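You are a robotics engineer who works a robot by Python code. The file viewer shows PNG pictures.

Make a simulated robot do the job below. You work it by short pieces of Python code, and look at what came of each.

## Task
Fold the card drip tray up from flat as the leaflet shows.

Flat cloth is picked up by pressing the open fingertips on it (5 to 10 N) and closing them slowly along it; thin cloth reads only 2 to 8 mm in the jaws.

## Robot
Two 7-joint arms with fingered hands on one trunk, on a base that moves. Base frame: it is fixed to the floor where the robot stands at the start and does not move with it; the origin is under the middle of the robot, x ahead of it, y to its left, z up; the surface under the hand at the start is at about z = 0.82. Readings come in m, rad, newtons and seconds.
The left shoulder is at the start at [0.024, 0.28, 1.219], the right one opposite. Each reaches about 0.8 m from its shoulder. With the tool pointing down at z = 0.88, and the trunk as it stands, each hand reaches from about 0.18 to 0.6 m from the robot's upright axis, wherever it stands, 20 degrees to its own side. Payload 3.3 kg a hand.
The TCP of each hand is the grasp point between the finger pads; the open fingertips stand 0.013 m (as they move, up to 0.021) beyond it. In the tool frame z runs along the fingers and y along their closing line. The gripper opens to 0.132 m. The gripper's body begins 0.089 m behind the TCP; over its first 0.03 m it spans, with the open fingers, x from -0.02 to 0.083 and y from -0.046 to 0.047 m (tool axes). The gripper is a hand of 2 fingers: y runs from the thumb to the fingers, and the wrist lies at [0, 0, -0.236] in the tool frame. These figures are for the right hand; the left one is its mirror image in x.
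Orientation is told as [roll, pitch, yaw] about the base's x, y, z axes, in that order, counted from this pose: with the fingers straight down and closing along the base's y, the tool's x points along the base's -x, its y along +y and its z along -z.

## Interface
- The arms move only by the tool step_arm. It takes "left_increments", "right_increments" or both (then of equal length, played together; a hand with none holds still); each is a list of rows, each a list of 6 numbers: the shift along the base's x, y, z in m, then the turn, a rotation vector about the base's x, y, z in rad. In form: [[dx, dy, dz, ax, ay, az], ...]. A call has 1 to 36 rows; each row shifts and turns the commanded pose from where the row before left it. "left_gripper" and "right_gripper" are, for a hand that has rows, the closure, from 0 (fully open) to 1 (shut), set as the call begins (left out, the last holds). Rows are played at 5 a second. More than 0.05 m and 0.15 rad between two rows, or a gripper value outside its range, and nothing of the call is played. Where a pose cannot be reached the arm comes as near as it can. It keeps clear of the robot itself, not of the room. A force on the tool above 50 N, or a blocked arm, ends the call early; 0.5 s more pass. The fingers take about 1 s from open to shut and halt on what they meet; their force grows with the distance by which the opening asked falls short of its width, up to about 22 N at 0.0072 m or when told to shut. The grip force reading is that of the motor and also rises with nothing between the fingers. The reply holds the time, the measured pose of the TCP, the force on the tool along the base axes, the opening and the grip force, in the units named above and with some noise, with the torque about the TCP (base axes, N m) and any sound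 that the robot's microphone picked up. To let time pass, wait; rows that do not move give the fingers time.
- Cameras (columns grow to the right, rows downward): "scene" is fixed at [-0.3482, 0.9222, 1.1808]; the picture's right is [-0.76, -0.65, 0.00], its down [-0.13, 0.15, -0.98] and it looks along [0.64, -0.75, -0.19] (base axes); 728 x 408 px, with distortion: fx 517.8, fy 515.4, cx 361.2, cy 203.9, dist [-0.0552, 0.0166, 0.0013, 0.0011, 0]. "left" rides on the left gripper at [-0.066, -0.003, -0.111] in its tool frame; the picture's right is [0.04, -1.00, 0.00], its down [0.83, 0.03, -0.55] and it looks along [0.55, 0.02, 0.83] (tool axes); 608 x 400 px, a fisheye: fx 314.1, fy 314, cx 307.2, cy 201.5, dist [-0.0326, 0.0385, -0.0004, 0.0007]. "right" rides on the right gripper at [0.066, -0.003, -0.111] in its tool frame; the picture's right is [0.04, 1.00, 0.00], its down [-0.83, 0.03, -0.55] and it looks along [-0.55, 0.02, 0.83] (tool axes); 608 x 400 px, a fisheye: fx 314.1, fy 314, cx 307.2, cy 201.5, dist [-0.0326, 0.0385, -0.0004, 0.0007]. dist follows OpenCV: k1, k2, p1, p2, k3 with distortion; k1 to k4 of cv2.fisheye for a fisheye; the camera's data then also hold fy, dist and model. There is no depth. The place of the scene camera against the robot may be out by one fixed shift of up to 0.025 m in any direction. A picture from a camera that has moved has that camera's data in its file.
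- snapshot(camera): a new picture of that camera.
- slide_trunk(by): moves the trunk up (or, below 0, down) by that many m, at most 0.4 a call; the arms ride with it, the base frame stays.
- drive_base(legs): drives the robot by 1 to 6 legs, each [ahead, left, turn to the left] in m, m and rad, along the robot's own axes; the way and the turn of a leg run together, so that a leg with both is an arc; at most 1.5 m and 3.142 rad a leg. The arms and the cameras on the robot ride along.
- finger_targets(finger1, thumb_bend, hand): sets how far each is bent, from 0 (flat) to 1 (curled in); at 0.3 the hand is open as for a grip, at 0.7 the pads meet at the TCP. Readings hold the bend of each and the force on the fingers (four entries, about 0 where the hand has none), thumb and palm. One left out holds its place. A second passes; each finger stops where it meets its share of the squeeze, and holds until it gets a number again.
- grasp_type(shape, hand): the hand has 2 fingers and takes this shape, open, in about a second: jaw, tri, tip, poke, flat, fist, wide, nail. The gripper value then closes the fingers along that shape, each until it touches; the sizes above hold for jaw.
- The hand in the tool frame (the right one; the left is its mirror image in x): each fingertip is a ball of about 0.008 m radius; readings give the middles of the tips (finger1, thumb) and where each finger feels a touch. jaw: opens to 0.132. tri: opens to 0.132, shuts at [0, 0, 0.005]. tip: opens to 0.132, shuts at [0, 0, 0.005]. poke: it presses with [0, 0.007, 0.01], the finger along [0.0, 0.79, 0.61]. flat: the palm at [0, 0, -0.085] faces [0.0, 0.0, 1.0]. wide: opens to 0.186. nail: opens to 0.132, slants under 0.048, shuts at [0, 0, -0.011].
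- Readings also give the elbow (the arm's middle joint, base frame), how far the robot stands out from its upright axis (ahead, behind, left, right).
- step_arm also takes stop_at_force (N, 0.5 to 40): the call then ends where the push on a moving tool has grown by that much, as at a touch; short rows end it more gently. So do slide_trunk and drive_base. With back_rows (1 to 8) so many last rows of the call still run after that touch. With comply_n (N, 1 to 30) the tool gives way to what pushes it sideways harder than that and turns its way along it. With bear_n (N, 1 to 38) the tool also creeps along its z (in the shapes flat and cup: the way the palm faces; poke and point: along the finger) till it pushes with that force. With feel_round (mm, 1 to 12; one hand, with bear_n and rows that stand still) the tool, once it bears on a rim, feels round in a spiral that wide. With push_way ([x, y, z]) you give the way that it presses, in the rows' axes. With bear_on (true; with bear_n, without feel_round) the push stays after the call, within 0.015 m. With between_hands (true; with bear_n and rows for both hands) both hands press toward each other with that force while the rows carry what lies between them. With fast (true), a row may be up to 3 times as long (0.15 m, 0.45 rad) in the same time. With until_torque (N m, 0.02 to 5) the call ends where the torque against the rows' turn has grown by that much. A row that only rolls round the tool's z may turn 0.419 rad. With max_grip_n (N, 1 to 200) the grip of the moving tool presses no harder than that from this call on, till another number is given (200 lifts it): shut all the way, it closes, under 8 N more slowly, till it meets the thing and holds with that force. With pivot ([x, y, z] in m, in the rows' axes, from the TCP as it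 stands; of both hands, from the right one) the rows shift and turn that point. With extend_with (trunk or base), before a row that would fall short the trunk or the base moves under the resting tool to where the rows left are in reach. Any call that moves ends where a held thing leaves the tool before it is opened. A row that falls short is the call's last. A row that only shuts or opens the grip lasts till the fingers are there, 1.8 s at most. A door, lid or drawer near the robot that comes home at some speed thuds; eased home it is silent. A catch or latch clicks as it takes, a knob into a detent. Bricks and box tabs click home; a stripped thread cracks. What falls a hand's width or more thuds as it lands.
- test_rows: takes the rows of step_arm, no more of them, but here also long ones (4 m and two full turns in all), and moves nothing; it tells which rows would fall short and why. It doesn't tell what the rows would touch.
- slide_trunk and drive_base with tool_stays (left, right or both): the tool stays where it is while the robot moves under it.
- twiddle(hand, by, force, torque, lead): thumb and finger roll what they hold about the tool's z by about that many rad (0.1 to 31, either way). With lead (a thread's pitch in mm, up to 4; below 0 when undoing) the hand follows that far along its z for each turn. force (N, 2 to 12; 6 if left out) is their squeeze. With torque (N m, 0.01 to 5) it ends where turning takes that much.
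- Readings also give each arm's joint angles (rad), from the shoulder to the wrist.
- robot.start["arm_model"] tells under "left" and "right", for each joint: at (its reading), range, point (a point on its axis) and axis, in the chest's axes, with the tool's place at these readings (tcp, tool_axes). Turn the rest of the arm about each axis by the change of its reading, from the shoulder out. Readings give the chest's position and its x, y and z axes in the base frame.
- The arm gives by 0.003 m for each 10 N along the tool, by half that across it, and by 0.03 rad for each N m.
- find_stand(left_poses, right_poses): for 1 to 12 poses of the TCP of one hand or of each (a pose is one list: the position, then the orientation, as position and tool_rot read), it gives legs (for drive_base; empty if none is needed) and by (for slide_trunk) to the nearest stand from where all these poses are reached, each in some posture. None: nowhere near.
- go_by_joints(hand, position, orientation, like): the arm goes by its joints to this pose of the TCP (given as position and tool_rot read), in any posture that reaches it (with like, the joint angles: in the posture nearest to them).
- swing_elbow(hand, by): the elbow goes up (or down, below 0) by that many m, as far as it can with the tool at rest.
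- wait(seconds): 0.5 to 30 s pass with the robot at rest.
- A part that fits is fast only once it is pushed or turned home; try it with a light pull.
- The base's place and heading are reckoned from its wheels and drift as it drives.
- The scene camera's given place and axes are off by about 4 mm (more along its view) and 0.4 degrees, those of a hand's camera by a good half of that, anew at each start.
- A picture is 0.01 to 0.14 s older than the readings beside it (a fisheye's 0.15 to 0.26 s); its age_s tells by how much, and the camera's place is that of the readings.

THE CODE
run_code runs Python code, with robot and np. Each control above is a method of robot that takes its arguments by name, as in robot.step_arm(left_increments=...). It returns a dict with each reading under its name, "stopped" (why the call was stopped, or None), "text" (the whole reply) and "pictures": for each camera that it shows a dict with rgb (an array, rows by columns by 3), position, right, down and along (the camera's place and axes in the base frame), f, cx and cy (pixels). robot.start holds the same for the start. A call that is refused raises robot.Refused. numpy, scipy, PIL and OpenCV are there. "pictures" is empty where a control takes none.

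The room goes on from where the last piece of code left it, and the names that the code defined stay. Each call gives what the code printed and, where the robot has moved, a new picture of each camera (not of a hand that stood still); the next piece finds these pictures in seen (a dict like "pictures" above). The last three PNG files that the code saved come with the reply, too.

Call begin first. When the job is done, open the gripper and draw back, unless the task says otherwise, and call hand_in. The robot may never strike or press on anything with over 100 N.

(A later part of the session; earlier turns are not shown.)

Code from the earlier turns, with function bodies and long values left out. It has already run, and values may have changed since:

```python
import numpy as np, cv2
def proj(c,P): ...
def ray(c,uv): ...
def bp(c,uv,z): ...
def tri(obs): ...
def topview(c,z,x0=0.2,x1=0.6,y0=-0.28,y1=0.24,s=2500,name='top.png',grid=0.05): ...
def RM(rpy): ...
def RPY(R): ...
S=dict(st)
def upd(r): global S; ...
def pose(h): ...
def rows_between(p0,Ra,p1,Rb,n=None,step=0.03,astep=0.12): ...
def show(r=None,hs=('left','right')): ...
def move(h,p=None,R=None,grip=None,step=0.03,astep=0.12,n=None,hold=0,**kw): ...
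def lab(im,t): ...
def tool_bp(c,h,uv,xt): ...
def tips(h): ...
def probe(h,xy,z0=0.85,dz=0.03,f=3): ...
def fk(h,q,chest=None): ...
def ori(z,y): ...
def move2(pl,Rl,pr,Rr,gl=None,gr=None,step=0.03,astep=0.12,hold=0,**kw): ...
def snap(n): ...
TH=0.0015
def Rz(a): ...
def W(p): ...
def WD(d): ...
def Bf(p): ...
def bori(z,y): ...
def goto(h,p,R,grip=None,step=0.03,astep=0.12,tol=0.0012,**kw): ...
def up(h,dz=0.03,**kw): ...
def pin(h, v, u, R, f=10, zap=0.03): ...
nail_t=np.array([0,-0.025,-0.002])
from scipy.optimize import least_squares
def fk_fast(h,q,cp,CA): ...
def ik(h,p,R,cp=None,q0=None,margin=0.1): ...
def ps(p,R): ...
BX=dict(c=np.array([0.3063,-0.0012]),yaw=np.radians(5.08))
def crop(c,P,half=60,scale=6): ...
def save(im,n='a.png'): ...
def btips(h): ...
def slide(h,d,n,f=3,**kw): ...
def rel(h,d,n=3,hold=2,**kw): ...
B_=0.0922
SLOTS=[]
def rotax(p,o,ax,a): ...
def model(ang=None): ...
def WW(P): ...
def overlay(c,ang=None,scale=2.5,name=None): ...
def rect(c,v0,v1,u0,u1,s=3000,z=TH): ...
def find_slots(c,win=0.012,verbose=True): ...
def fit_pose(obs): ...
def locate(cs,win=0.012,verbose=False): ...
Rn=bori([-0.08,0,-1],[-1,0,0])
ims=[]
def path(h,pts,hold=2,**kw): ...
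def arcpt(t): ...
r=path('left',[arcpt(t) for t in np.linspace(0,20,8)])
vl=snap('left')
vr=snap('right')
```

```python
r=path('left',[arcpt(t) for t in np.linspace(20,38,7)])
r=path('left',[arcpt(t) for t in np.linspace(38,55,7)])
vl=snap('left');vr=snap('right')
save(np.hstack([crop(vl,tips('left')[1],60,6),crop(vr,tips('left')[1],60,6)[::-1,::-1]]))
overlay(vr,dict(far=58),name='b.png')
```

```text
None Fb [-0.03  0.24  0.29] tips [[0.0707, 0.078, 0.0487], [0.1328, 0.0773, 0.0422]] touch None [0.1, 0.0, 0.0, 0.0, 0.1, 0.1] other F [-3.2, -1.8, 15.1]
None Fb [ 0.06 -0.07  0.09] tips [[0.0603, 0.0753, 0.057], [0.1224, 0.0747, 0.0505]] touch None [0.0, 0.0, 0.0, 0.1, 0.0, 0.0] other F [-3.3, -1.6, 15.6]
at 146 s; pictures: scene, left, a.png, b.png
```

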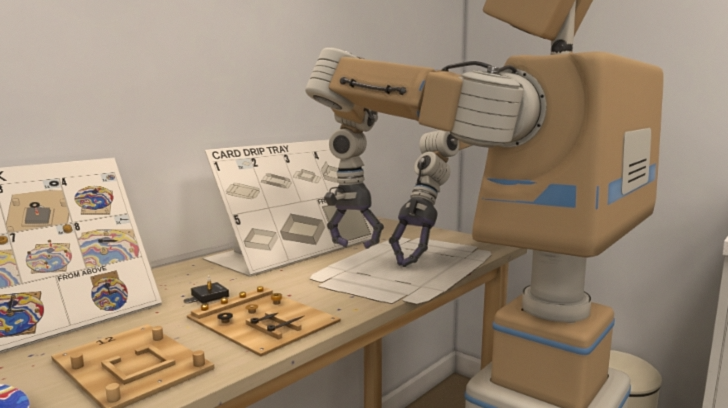

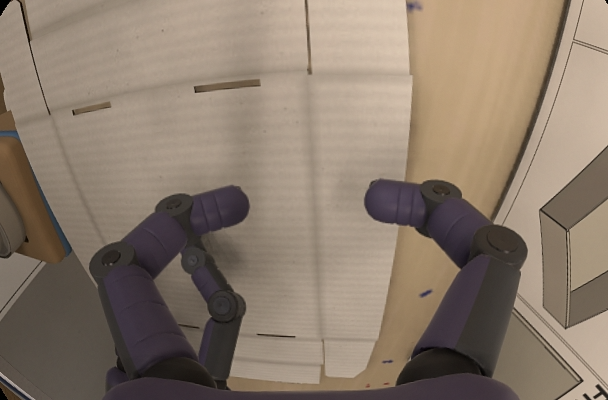

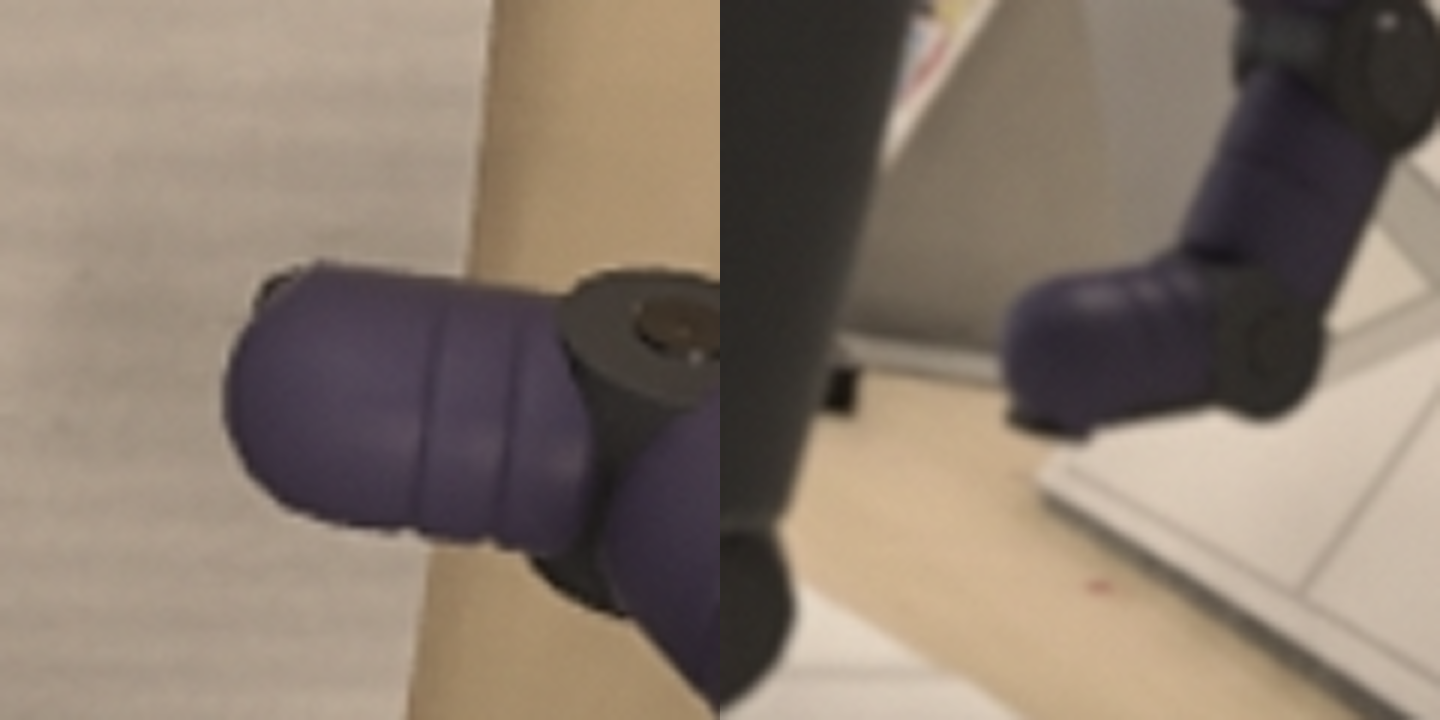

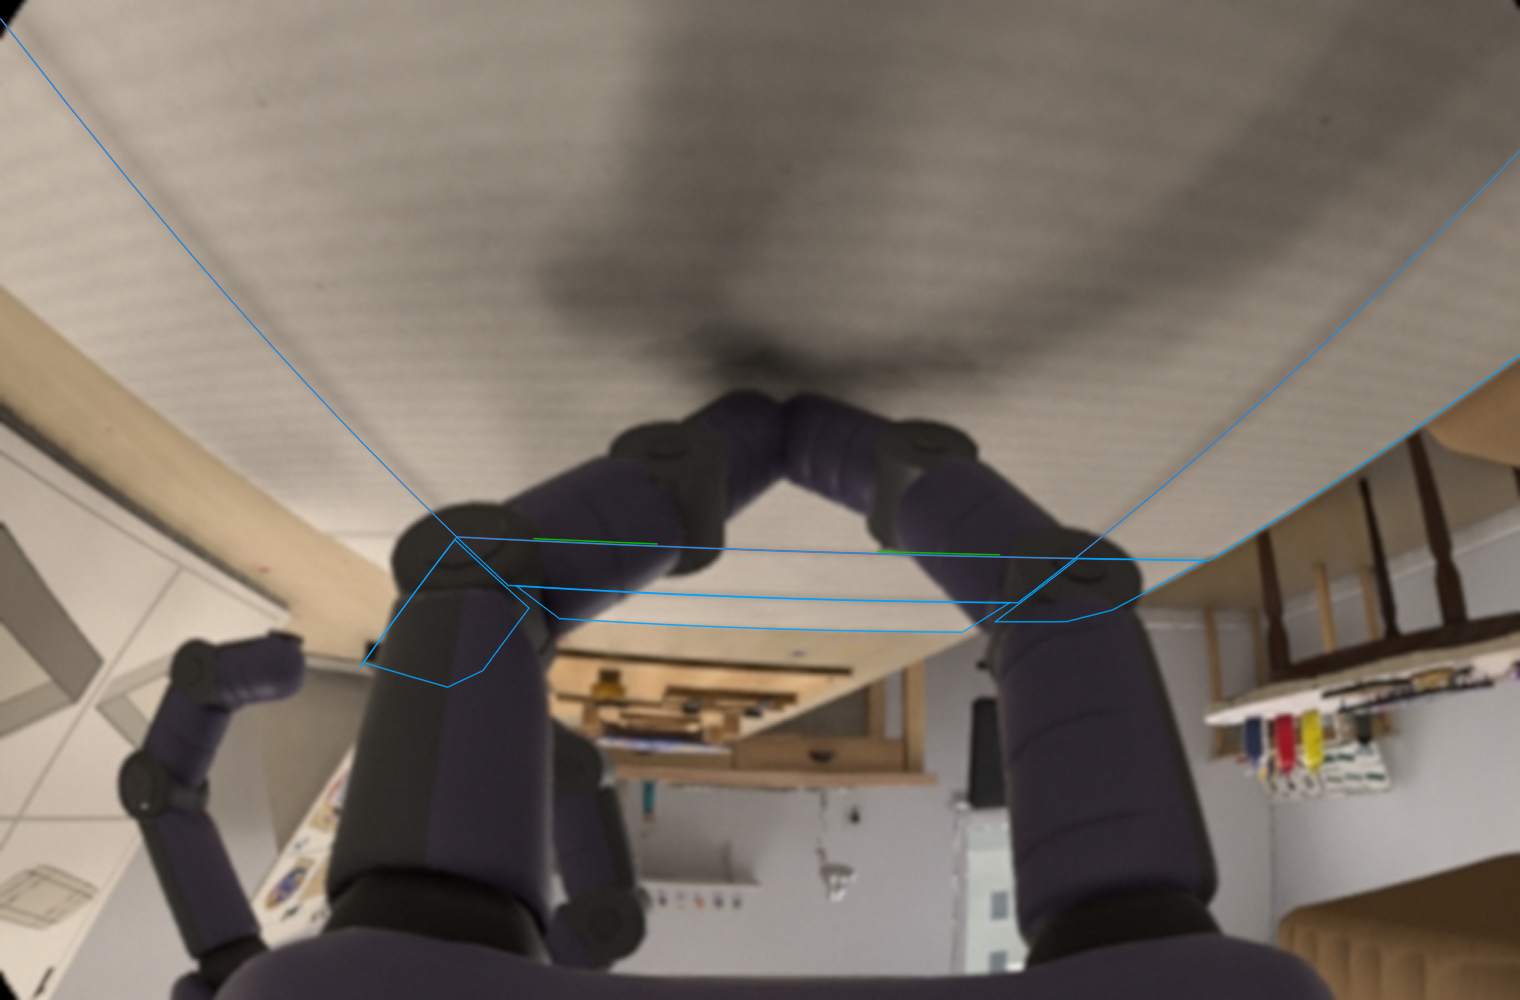

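```python
def fan(c,key,angs,base=None,scale=2.5,edge=(1,2)):
    im=cv2.resize(c['rgb'],None,fx=scale,fy=scale,interpolation=cv2.INTER_CUBIC)
    cols=[(255,0,0),(0,200,0),(0,120,255),(255,0,255),(255,200,0),(0,220,220),(255,120,0)]
    for a,col in zip(angs,cols):
        d=dict(base or {});d[key]=a;P=model(d)[key]
        pts=WW(np.linspace(P[edge[0]],P[edge[1]],40))
        ok=(pts-c['position'])@c['along']>0.005
        uv=(proj(c,pts[ok])+0.5)*scale-0.5
        for q in uv: cv2.circle(im,tuple(np.round(q*8).astype(int).tolist()),10,col,-1,cv2.LINE_AA,3)
    for i,(a,col) in enumerate(zip(angs,cols)): cv2.putText(im,str(a),(10+70*i,30),0,0.9,col,2)
    return im
locate([vl])
save(fan(vr,'far',[0,5,10,15,20])[:800,:800],'a.png')
overlay(vl,dict(far=7),name='b.png')
```

```text
pose [ 0.3042 -0.0017] 7.39 res [[0.4, -0.4], [-0.7, -0.3], [0.5, 1.1], [-0.6, 1.2]]
pose [ 0.3043 -0.0017] 7.37 res [[0.3, -0.5], [-0.5, -0.3], [0.5, 1.1], [-0.6, 1.2]]
at 146 s; pictures: a.png, b.png
```

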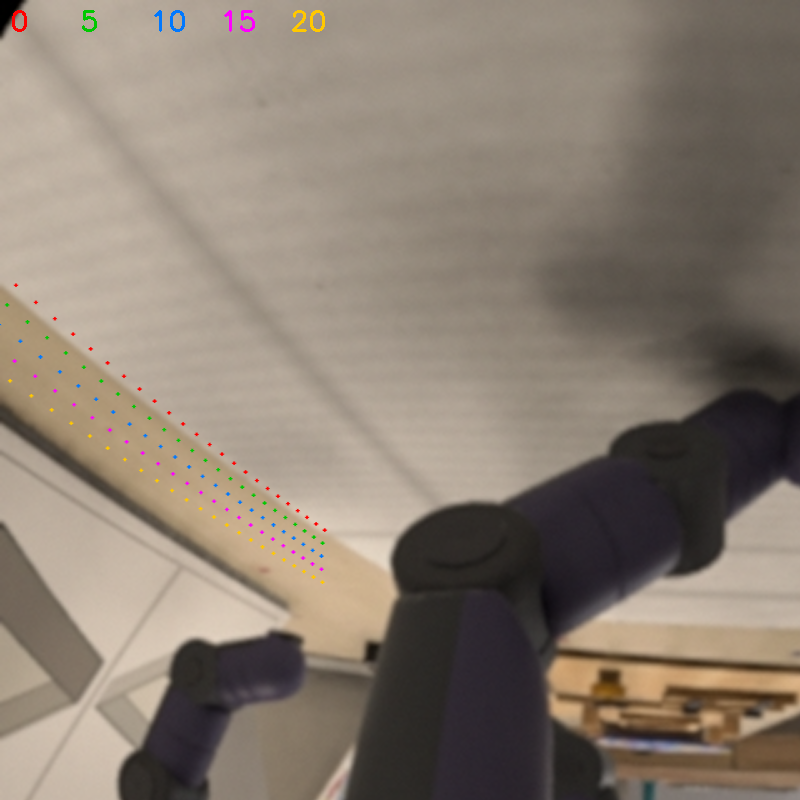

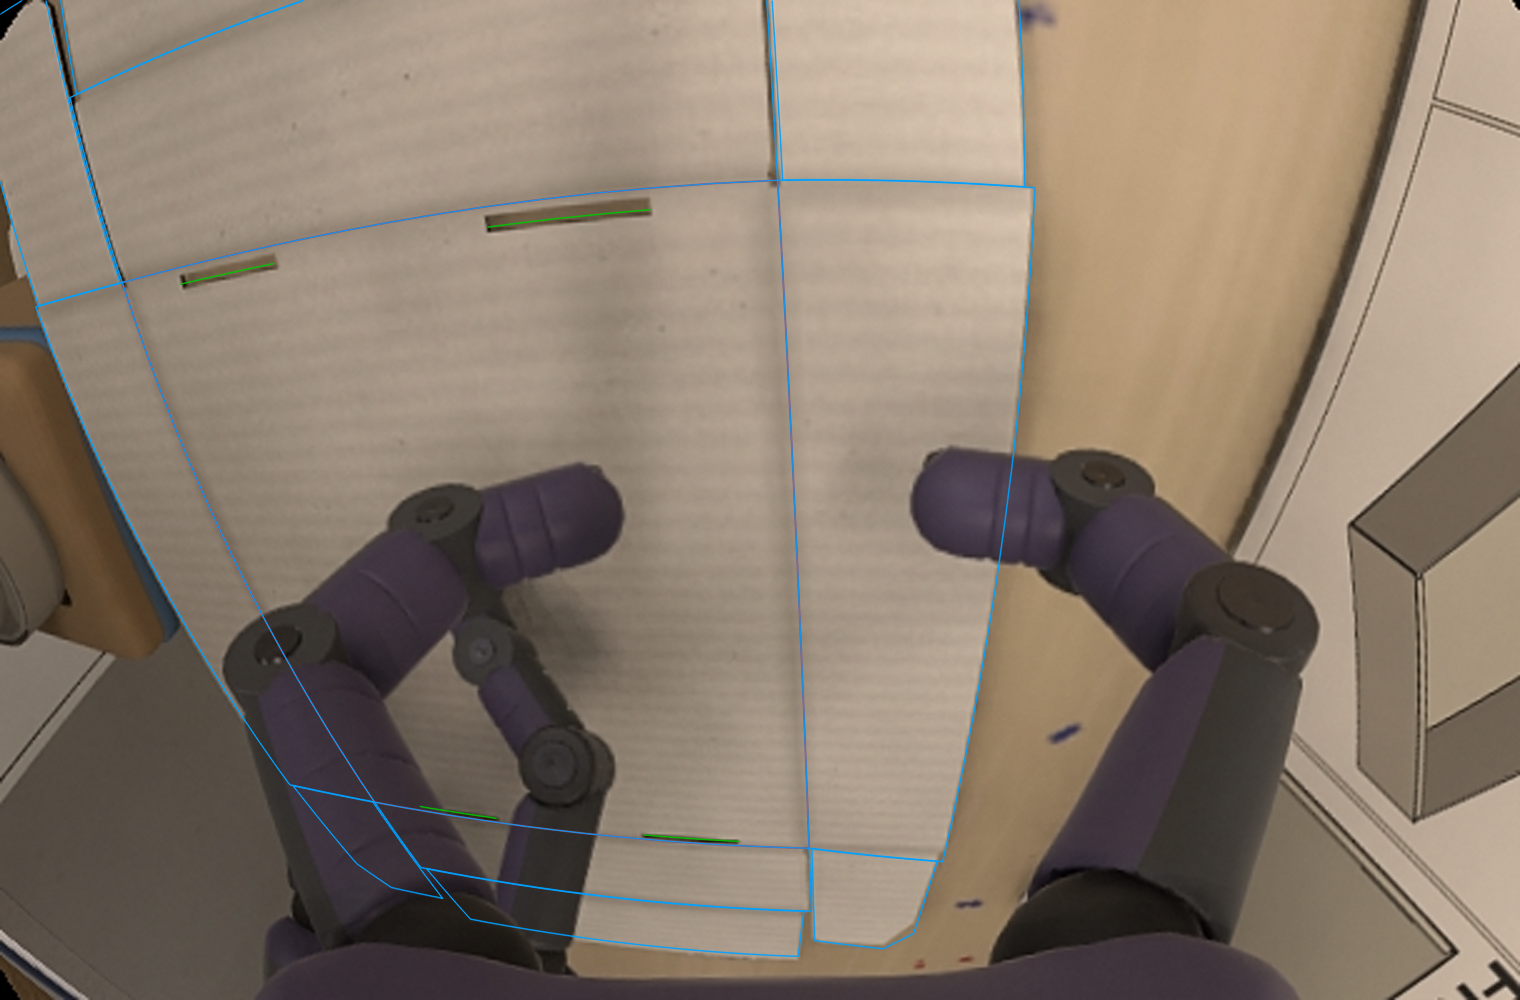

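```python
r=upd(robot.step_arm(right_increments=[[0]*6]*5,bear_n=22,push_way=[0,0,-1],bear_on=True))
Rn=bori([-0.14,0,-1],[-1,0,0])
r=goto('left',W([0.1415+0.010,0.08,0.04])-Rn@nail_t,Rn,grip=0.65)
r=goto('left',W([0.1415+0.008,0.08,0.006])-Rn@nail_t,Rn,grip=0.65,step=0.015)
r=upd(robot.step_arm(left_increments=[[0,0,-0.001,0,0,0]]*14,stop_at_force=2.5)); print(r['stopped'],btips('left'))
ims=[]
for k in range(6):
    r=slide('left',WD([-0.003,0,0]),3,f=4)
    vl=snap('left');vr=snap('right')
    ims.append(np.vstack([crop(vl,tips('left')[1],40,4),crop(vr,tips('left')[1],32,5)[::-1,::-1]]))
    if abs(S['left_mean force'][0])>6: break
save(np.hstack(ims))
```

```text
stopped in row 10 (left hand): the force on the tool changed by as much as was asked; the commanded pose now lies on the row's line, as far along as the tool got [[0.0969, 0.0788, 0.0165], [0.1585, 0.0791, 0.0065]]
None F [1.4, 0.62, 4.28] tips [[0.0939, 0.0774, 0.0148], [0.1568, 0.0773, 0.0074]] touch [None, [-0.0004, -0.0342, -0.0039]] [0.0, 0.0, 0.1, 0.1, 5.1, 0.1] other F [-4.3, -1.8, 22.1]
None F [1.27, 0.01, 4.43] tips [[0.0906, 0.0784, 0.0163], [0.1523, 0.0796, 0.0065]] touch [None, [0.0003, -0.0316, -0.0017]] [0.1, 0.1, 0.0, 0.0, 4.9, 0.1] other F [-3.7, -2.5, 21.9]
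None F [2.33, -0.24, 4.49] tips [[0.0876, 0.0803, 0.0181], [0.1508, 0.0807, 0.0088]] touch [None, [0.0, -0.031, -0.0019]] [0.1, 0.0, 0.0, 0.0, 4.4, 0.0] other F [-4.0, -1.6, 21.6]
None F [4.2, 0.59, 4.27] tips [[0.0856, 0.0797, 0.0174], [0.1492, 0.08, 0.007]] touch [None, [0.0003, -0.0306, -0.0024]] [0.0, 0.1, 0.0, 0.0, 7.1, 0.1] other F [-3.1, -2.7, 22.7]
None F [8.02, -0.18, 5.21] tips [[0.0849, 0.0784, 0.02], [0.1497, 0.0786, 0.0088]] touch [None, [0.0005, -0.0295, -0.0011]] [0.1, 0.0, 0.1, 0.0, 13.0, 0.1] other F [-3.5, -2.4, 21.8]
at 160 s; pictures: scene, left, a.png
```

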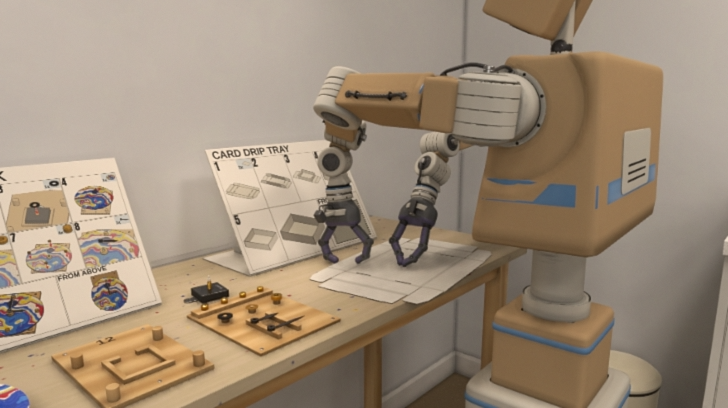

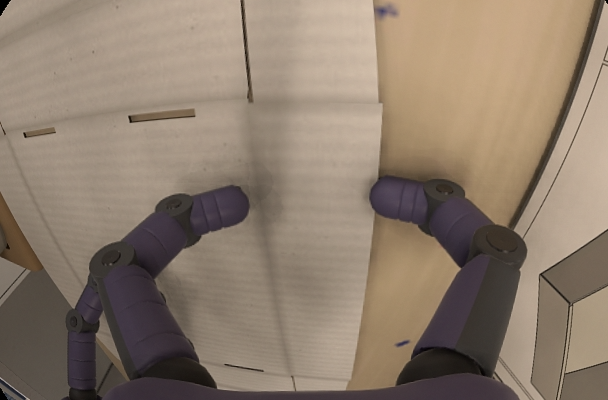

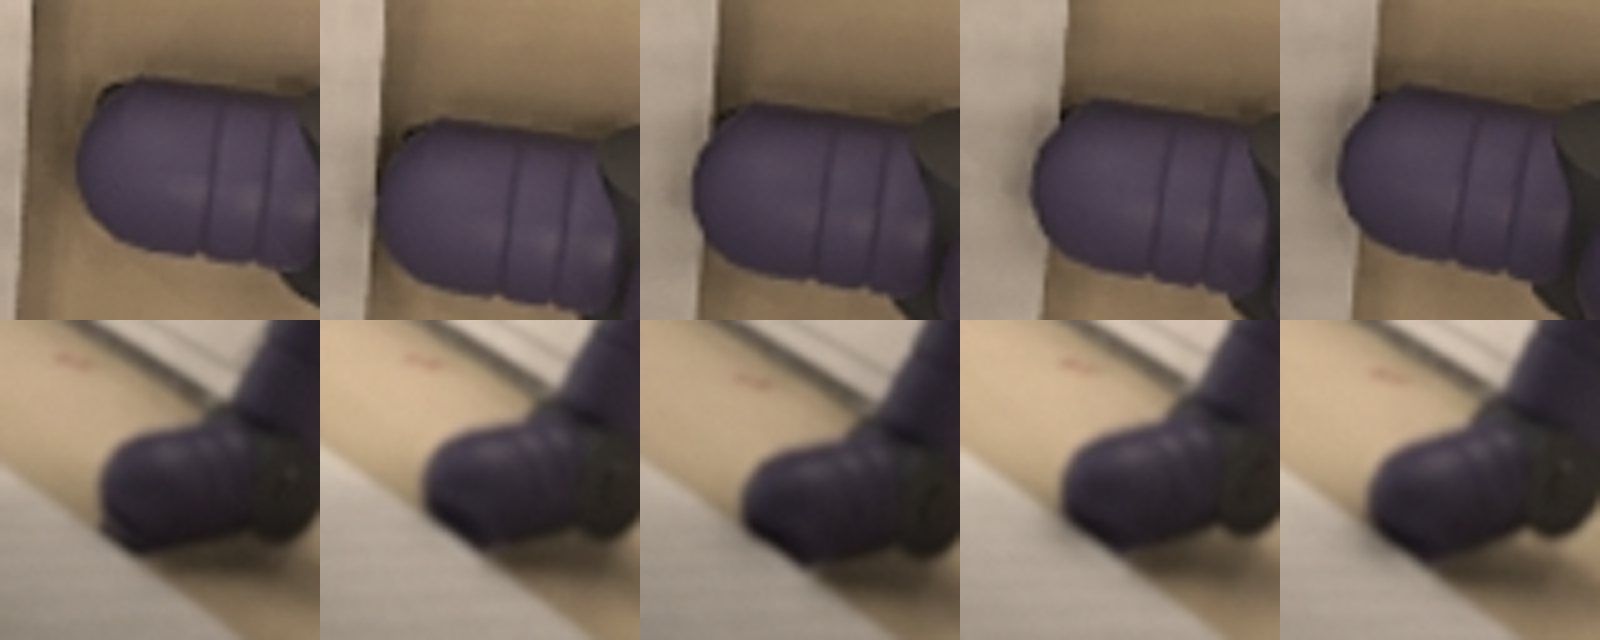

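```python
def arc2(t):
    th=np.radians(t)
    Fv=np.interp(t,[0,15,30,45,60],[8,10,14,13,10.5]); Fz=np.interp(t,[0,4,15,30,45,60],[5,0,0,2.6,5.7,7.9])
    return WD([-0.0495*(1-np.cos(th))-0.7e-3*(Fv-8),0,0.0495*np.sin(th)-0.5e-3*(Fz-5)])
r=path('left',[arc2(t) for t in np.linspace(0,55,12)])
vl=snap('left');vr=snap('right')
save(np.hstack([crop(vl,tips('left')[1],60,6),crop(vr,tips('left')[1],60,6)[::-1,::-1]]))
save(fan(vr,'far',[0,10,20,30,40,50,60])[:800,:800],'b.png')
```

```text
None Fb [3.46 0.24 3.57] tips [[0.0574, 0.079, 0.0569], [0.1189, 0.0794, 0.0456]] touch [None, [0.0, -0.0247, -0.0093]] [0.0, 0.1, 0.1, 0.1, 1.7, 0.0] other F [-4.0, -1.7, 21.7]
at 164 s; pictures: scene, left, a.png, b.png
```

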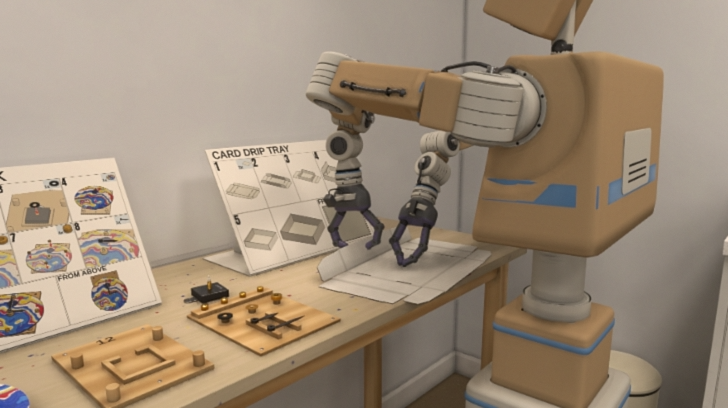

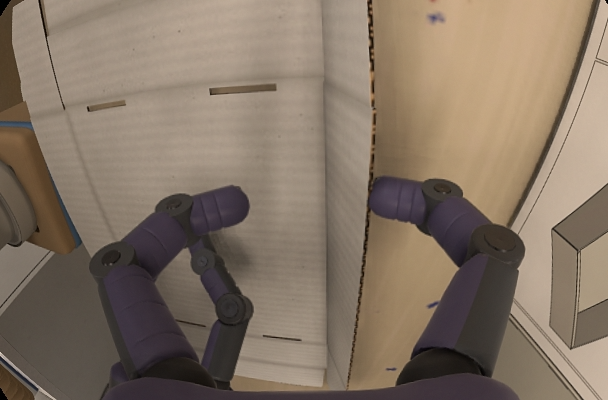

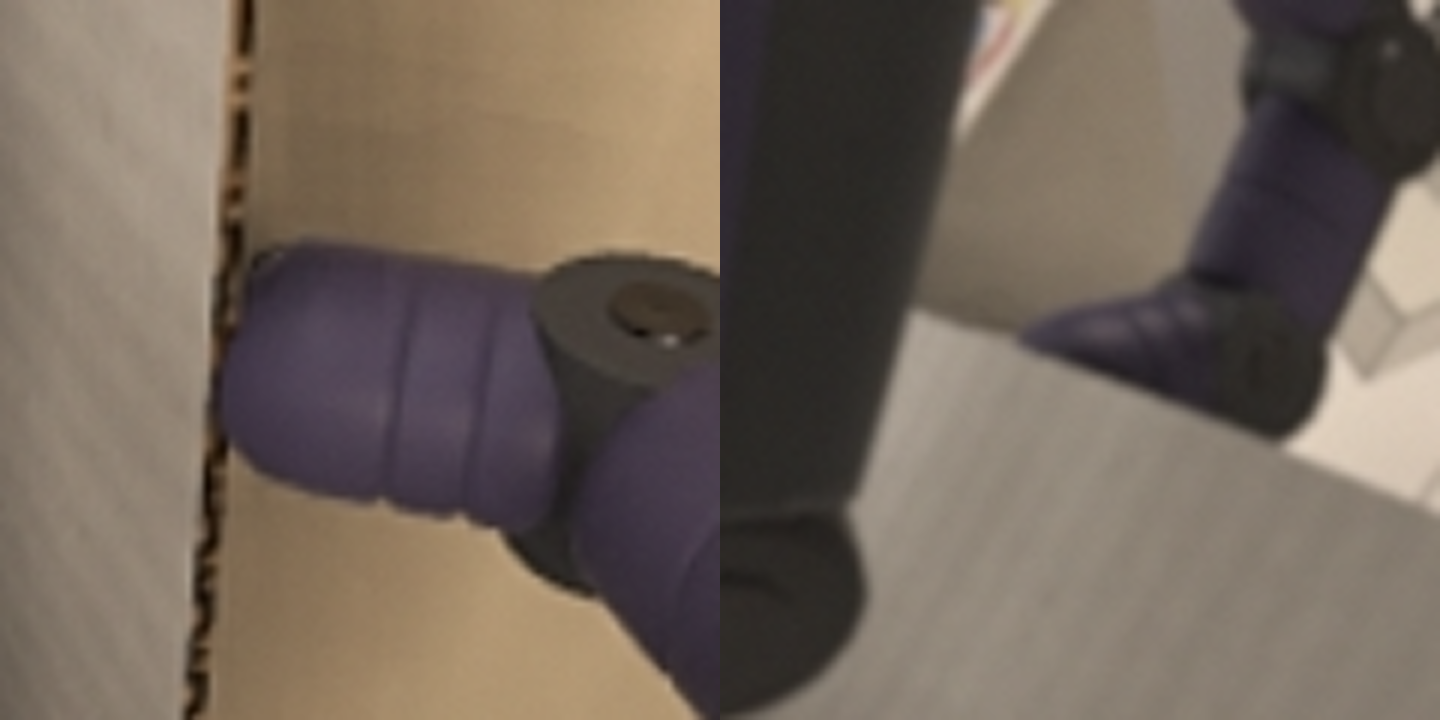

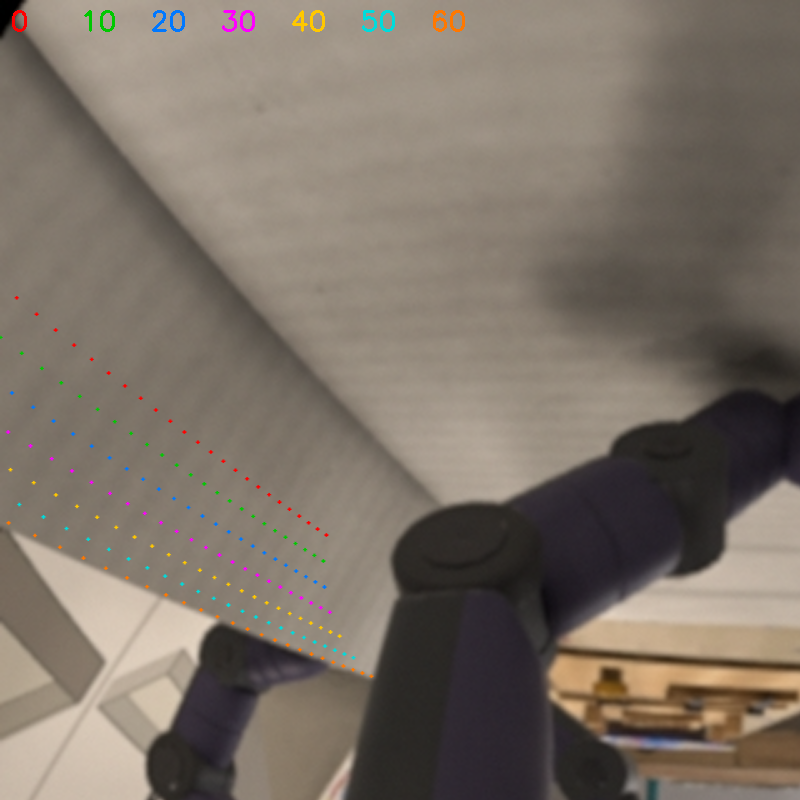

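```python
def wallpt(sv,t,r=0.042,u=0.08,off=0.0095):
    th=np.radians(t)
    return np.array([sv*(B_+r*np.cos(th)+off*np.sin(th)),u,TH/2+r*np.sin(th)-off*np.cos(th)])
def sweep(h,i,pts,hold=2,**kw):
    # move fingertip i through box-frame points
    return path(h,[tips(h)[i]]+[W(p) for p in pts],hold=hold,**kw)
r=sweep('left',1,[wallpt(1,62,0.049),wallpt(1,62,0.045),wallpt(1,64,0.041)])
r=sweep('left',1,[wallpt(1,t,0.040) for t in np.linspace(68,90,6)])
r=sweep('left',1,[wallpt(1,t,0.040) for t in np.linspace(94,115,6)])
vl=snap('left'); save(fan(vl,'far',[90,100,110,120]),'a.png')
r=sweep('left',1,[wallpt(1,t,0.040) for t in np.linspace(108,60,8)])
vl=snap('left'); save(fan(vl,'far',[60,70,80,90,100]),'b.png')
```

```text
None Fb [1.7  0.17 0.11] tips [[0.0569, 0.0813, 0.0444], [0.1209, 0.0813, 0.0328]] touch [None, [0.0, -0.0267, -0.0105]] [0.0, 0.1, 0.0, 0.0, 1.8, 0.0] other F [-4.9, -1.1, 21.7]
None Fb [ 2.87  0.19 -1.23] tips [[0.0377, 0.0783, 0.0535], [0.1017, 0.0784, 0.0419]] touch [None, [-0.0003, -0.0249, -0.008]] [0.0, 0.0, 0.0, 0.1, 2.8, 0.1] other F [-4.3, -2.1, 23.0]
None Fb [3.49 0.3  0.41] tips [[0.0199, 0.0789, 0.0528], [0.0839, 0.0789, 0.0414]] touch [None, [0.0016, -0.0292, 0.0001]] [0.1, 0.1, 0.0, 0.1, 3.5, 0.0] other F [-3.8, -1.6, 22.6]
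None Fb [0.05 0.44 0.1 ] tips [[0.0559, 0.0815, 0.0411], [0.1181, 0.0815, 0.0317]] touch None [0.0, 0.0, 0.0, 0.0, 0.1, 0.0] other F [-4.5, -2.2, 22.2]
at 171 s; pictures: scene, left, a.png, b.png
```

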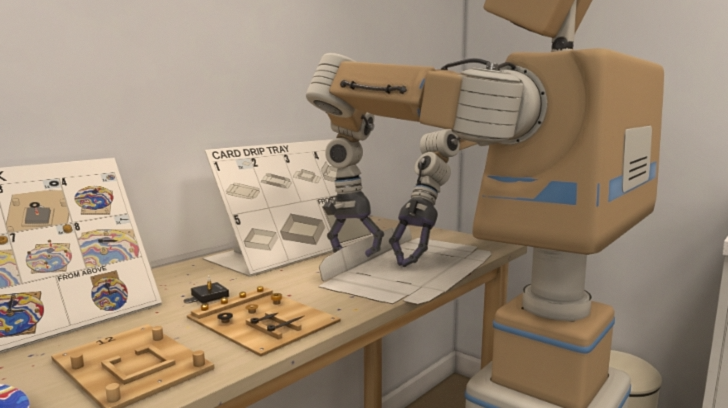

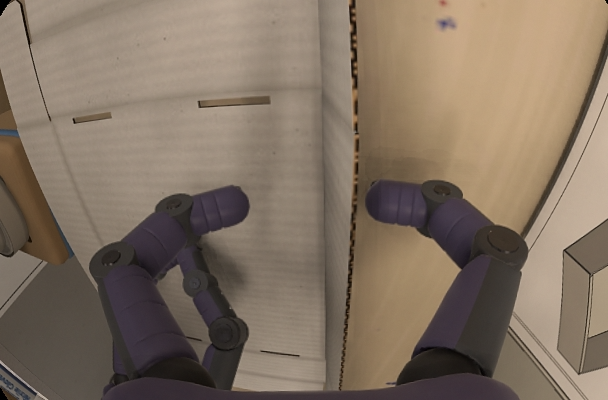

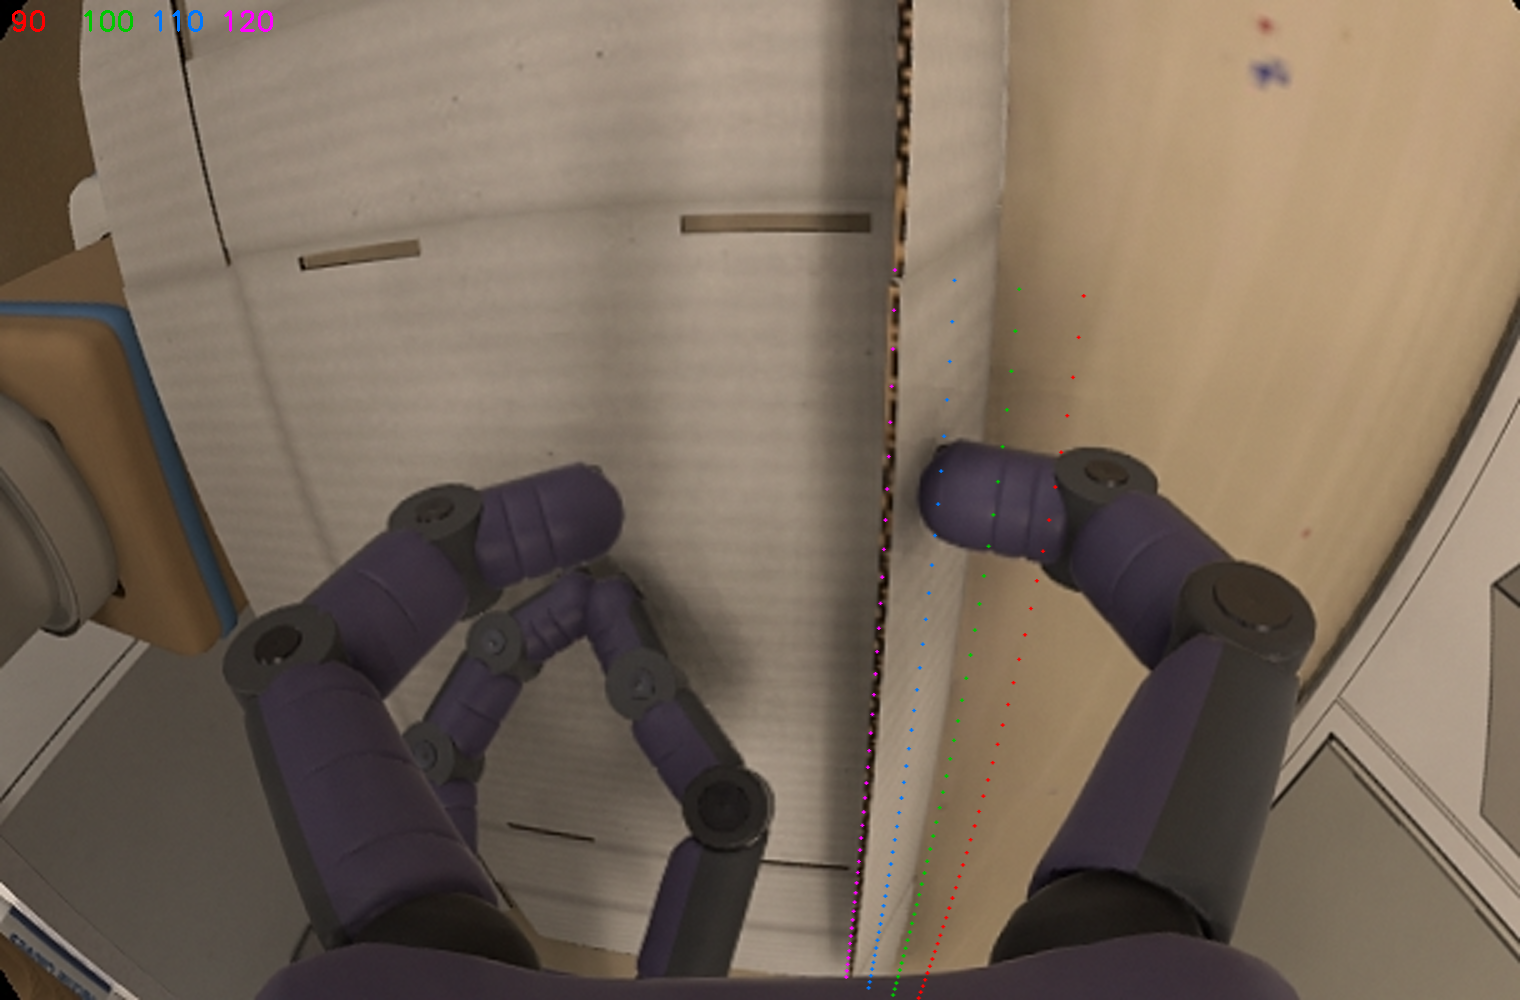

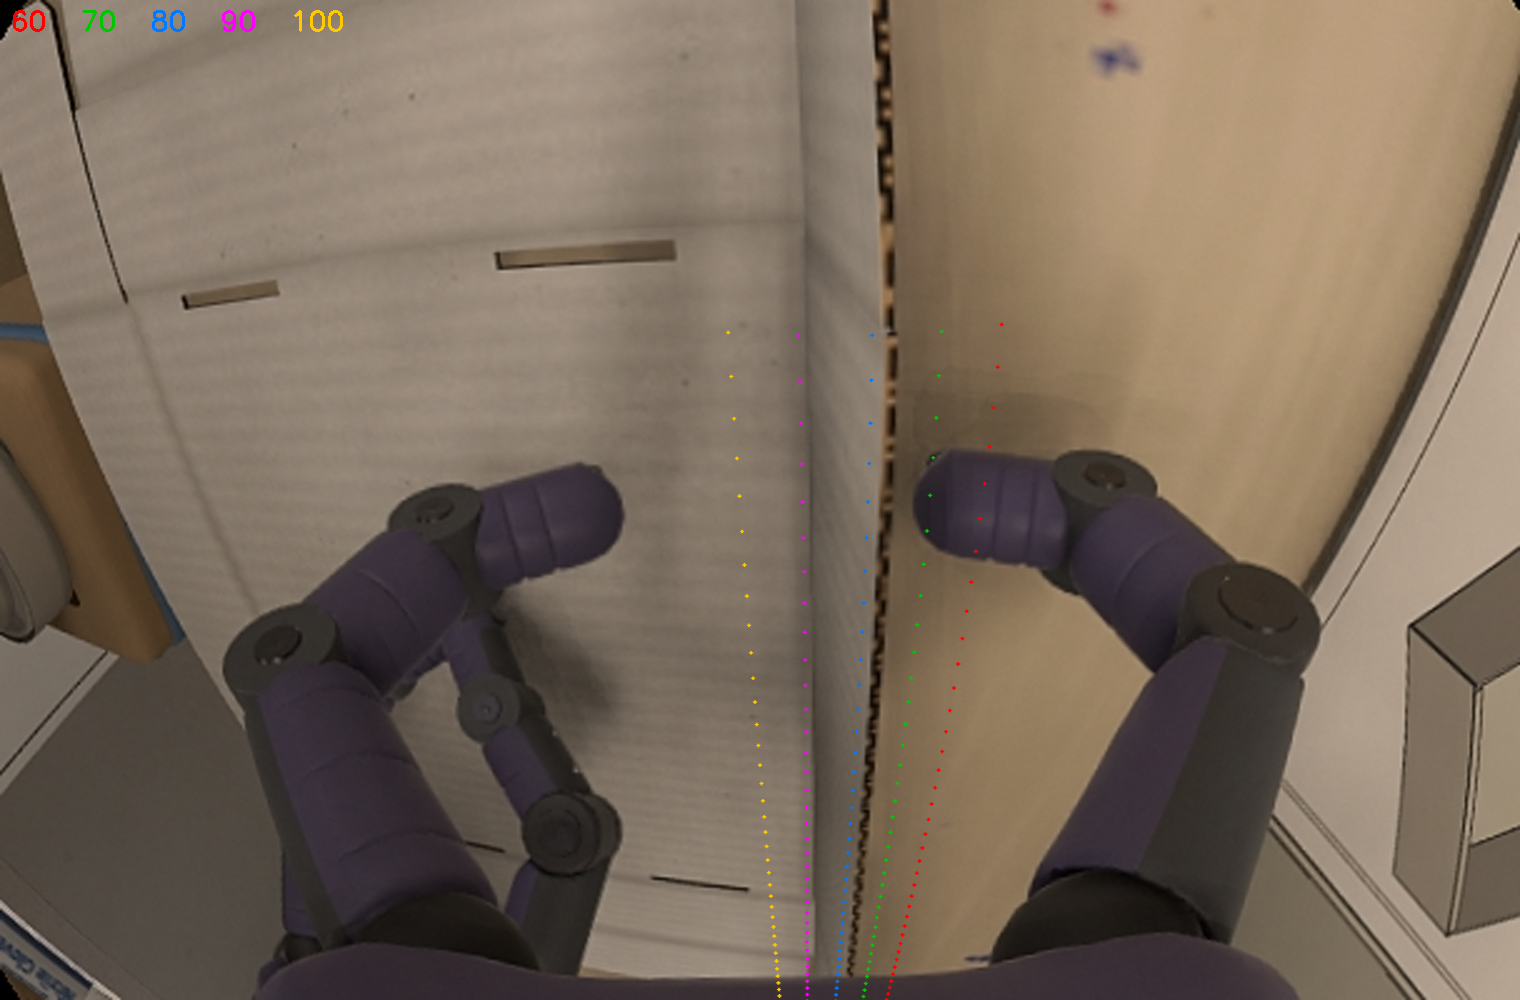

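```python
def edge_angle(c,key,rng,base=None,edge=(1,2),f0=0.05,f1=0.95):
    # darkest line along the panel's free edge
    g=cv2.GaussianBlur(c['rgb'].astype(np.float32)[...,2],(0,0),0.8); best=[]
    for a in np.arange(rng[0],rng[1],0.5):
        d=dict(base or {});d[key]=a;P=model(d)[key]
        t=np.linspace(f0,f1,80)[:,None]
        uv=proj(c,WW(P[edge[0]]*(1-t)+P[edge[1]]*t)).astype(np.float32)
        ok=(uv[:,0]>1)&(uv[:,0]<606)&(uv[:,1]>1)&(uv[:,1]<370)
        if ok.sum()<10: continue
        val=cv2.remap(g,uv[ok,0][None],uv[ok,1][None],cv2.INTER_LINEAR)
        best.append((float(np.median(val)),a))
    return min(best)[1],round(min(best)[0]),round(np.median([b[0] for b in best]))
upd(robot.wait(seconds=3)); vl=snap('left'); print('after wait',edge_angle(vl,'far',(72,100)))
r=sweep('left',1,[wallpt(1,t,0.041) for t in np.linspace(68,128,13)],hold=3)
vl=snap('left'); print('max',edge_angle(vl,'far',(120,145))); save(fan(vl,'far',[120,130,140]),'a.png')
r=sweep('left',1,[wallpt(1,t,0.041) for t in np.linspace(120,65,8)],hold=4)
vl=snap('left'); print('rest',edge_angle(vl,'far',(75,100)));save(fan(vl,'far',[80,90,100]),'b.png')
```

```text
after wait (np.float64(76.5), 34, 86)
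None Fb [ 4.25 -0.14  0.83] tips [[0.0125, 0.0799, 0.0494], [0.0753, 0.0801, 0.0393]] touch [None, [0.0016, -0.0271, -0.0016]] [0.1, 0.1, 0.1, 0.0, 3.6, 0.0] other F [-3.7, -2.1, 21.4]
max (np.float64(132.0), 38, 87)
None Fb [ 0.1   0.02 -0.12] tips [[0.0546, 0.0797, 0.0421], [0.1168, 0.08, 0.0329]] touch None [0.1, 0.0, 0.0, 0.0, 0.0, 0.0] other F [-4.2, -2.0, 22.6]
rest (np.float64(86.5), 35, 85)
at 179 s; pictures: scene, a.png, b.png
```

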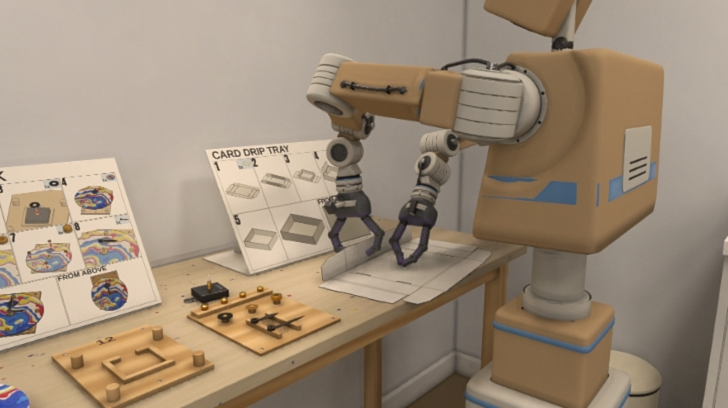

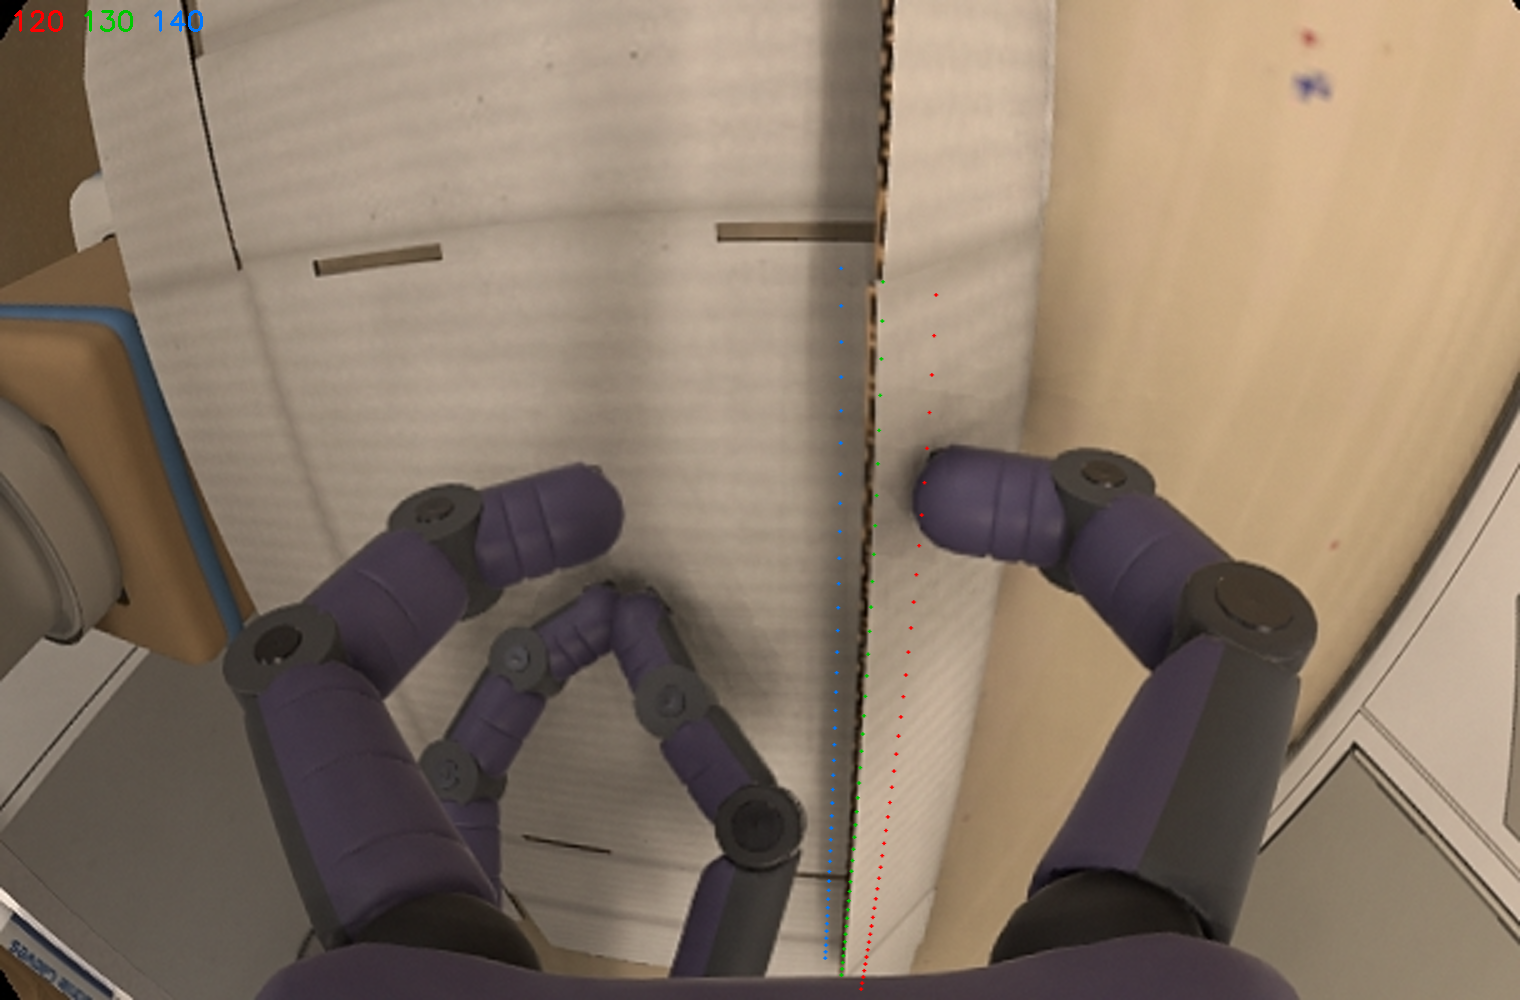

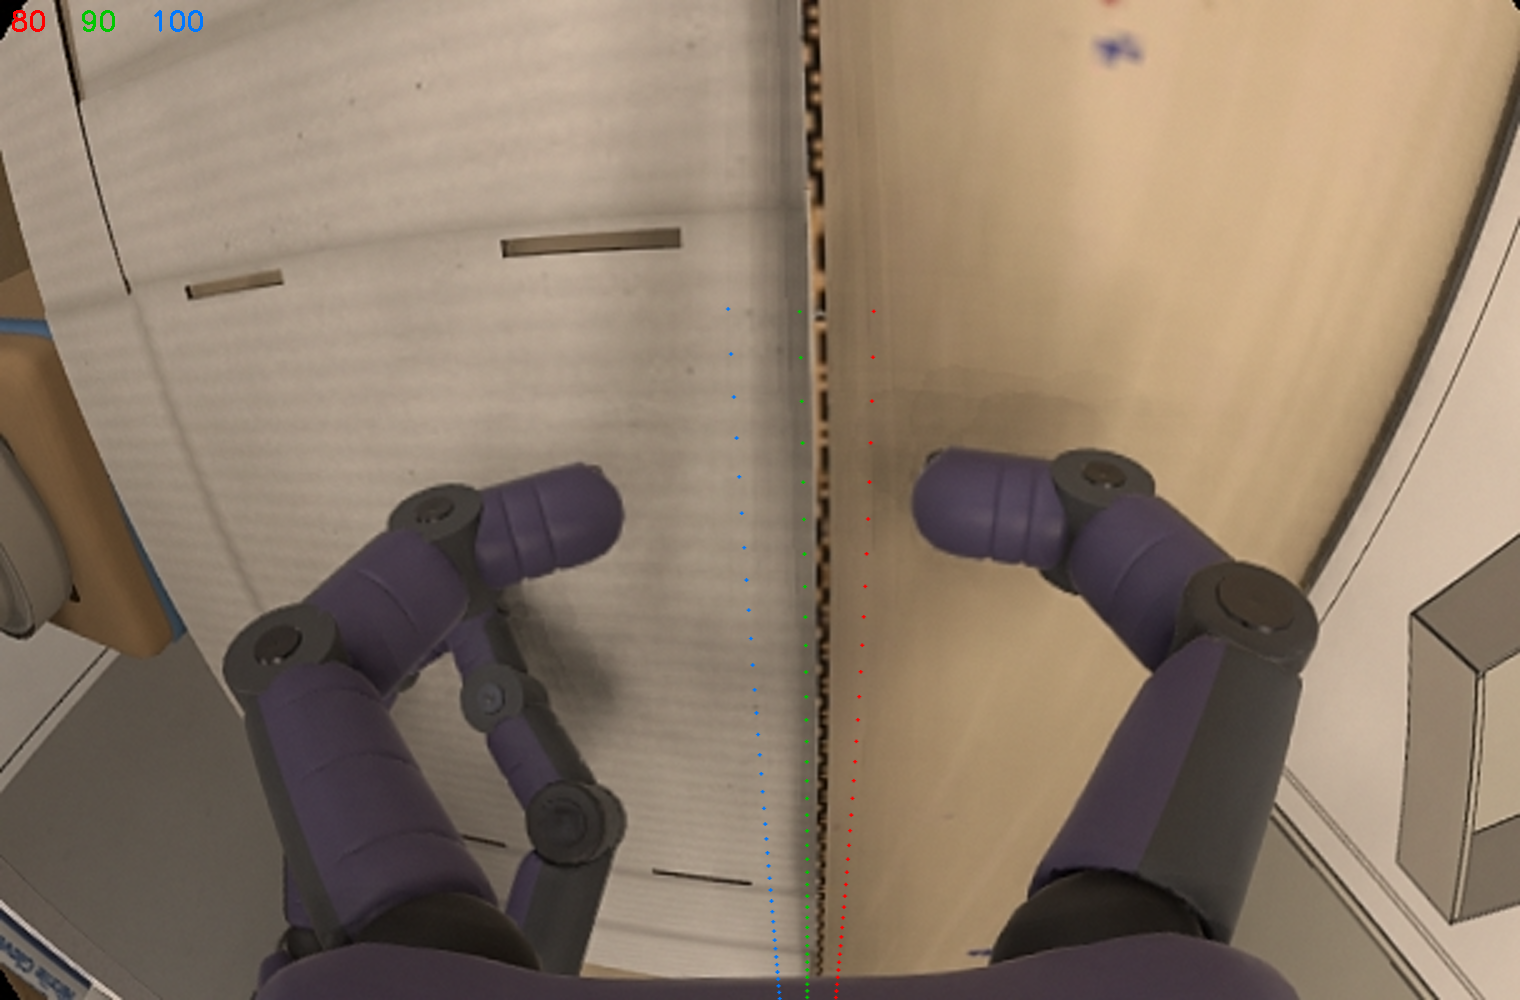

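```python
r=sweep('left',1,[wallpt(1,t,0.041) for t in np.linspace(75,131.5,12)],hold=3)
vl=snap('left'); print('max',edge_angle(vl,'far',(120,145)))
r=sweep('left',1,[wallpt(1,t,0.041) for t in np.linspace(122,68,8)],hold=4)
vl=snap('left'); print('rest',edge_angle(vl,'far',(75,100)))
up('left',0.05); upd(robot.wait(seconds=0.5))
vl=snap('left'); locate([vl]); print('rest',edge_angle(vl,'far',(75,100))); overlay(vl,dict(far=90),name='a.png')
```

```text
None Fb [3.65 0.01 1.22] tips [[0.0099, 0.0792, 0.0484], [0.0726, 0.0786, 0.0387]] touch [None, [0.001, -0.0268, -0.0014]] [0.0, 0.1, 0.0, 0.0, 3.3, 0.1] other F [-4.3, -1.4, 21.1]
max (np.float64(137.5), 38, 131)
None Fb [0.21 0.24 0.09] tips [[0.0548, 0.0804, 0.0445], [0.1175, 0.0799, 0.035]] touch None [0.0, 0.0, 0.1, 0.0, 0.1, 0.0] other F [-4.7, -1.9, 22.1]
rest (np.float64(95.5), 31, 82)
pose [ 0.3026 -0.001 ] 7.58 res [[0.4, -0.4], [-0.6, -0.4], [0.3, 0.9], [-0.5, 1.1]]
pose [ 0.3027 -0.0009] 7.57 res [[0.3, -0.5], [-0.5, -0.3], [0.3, 1.0], [-0.4, 1.2]]
rest (np.float64(94.0), 42, 74)
at 187 s; pictures: scene, left, a.png
```

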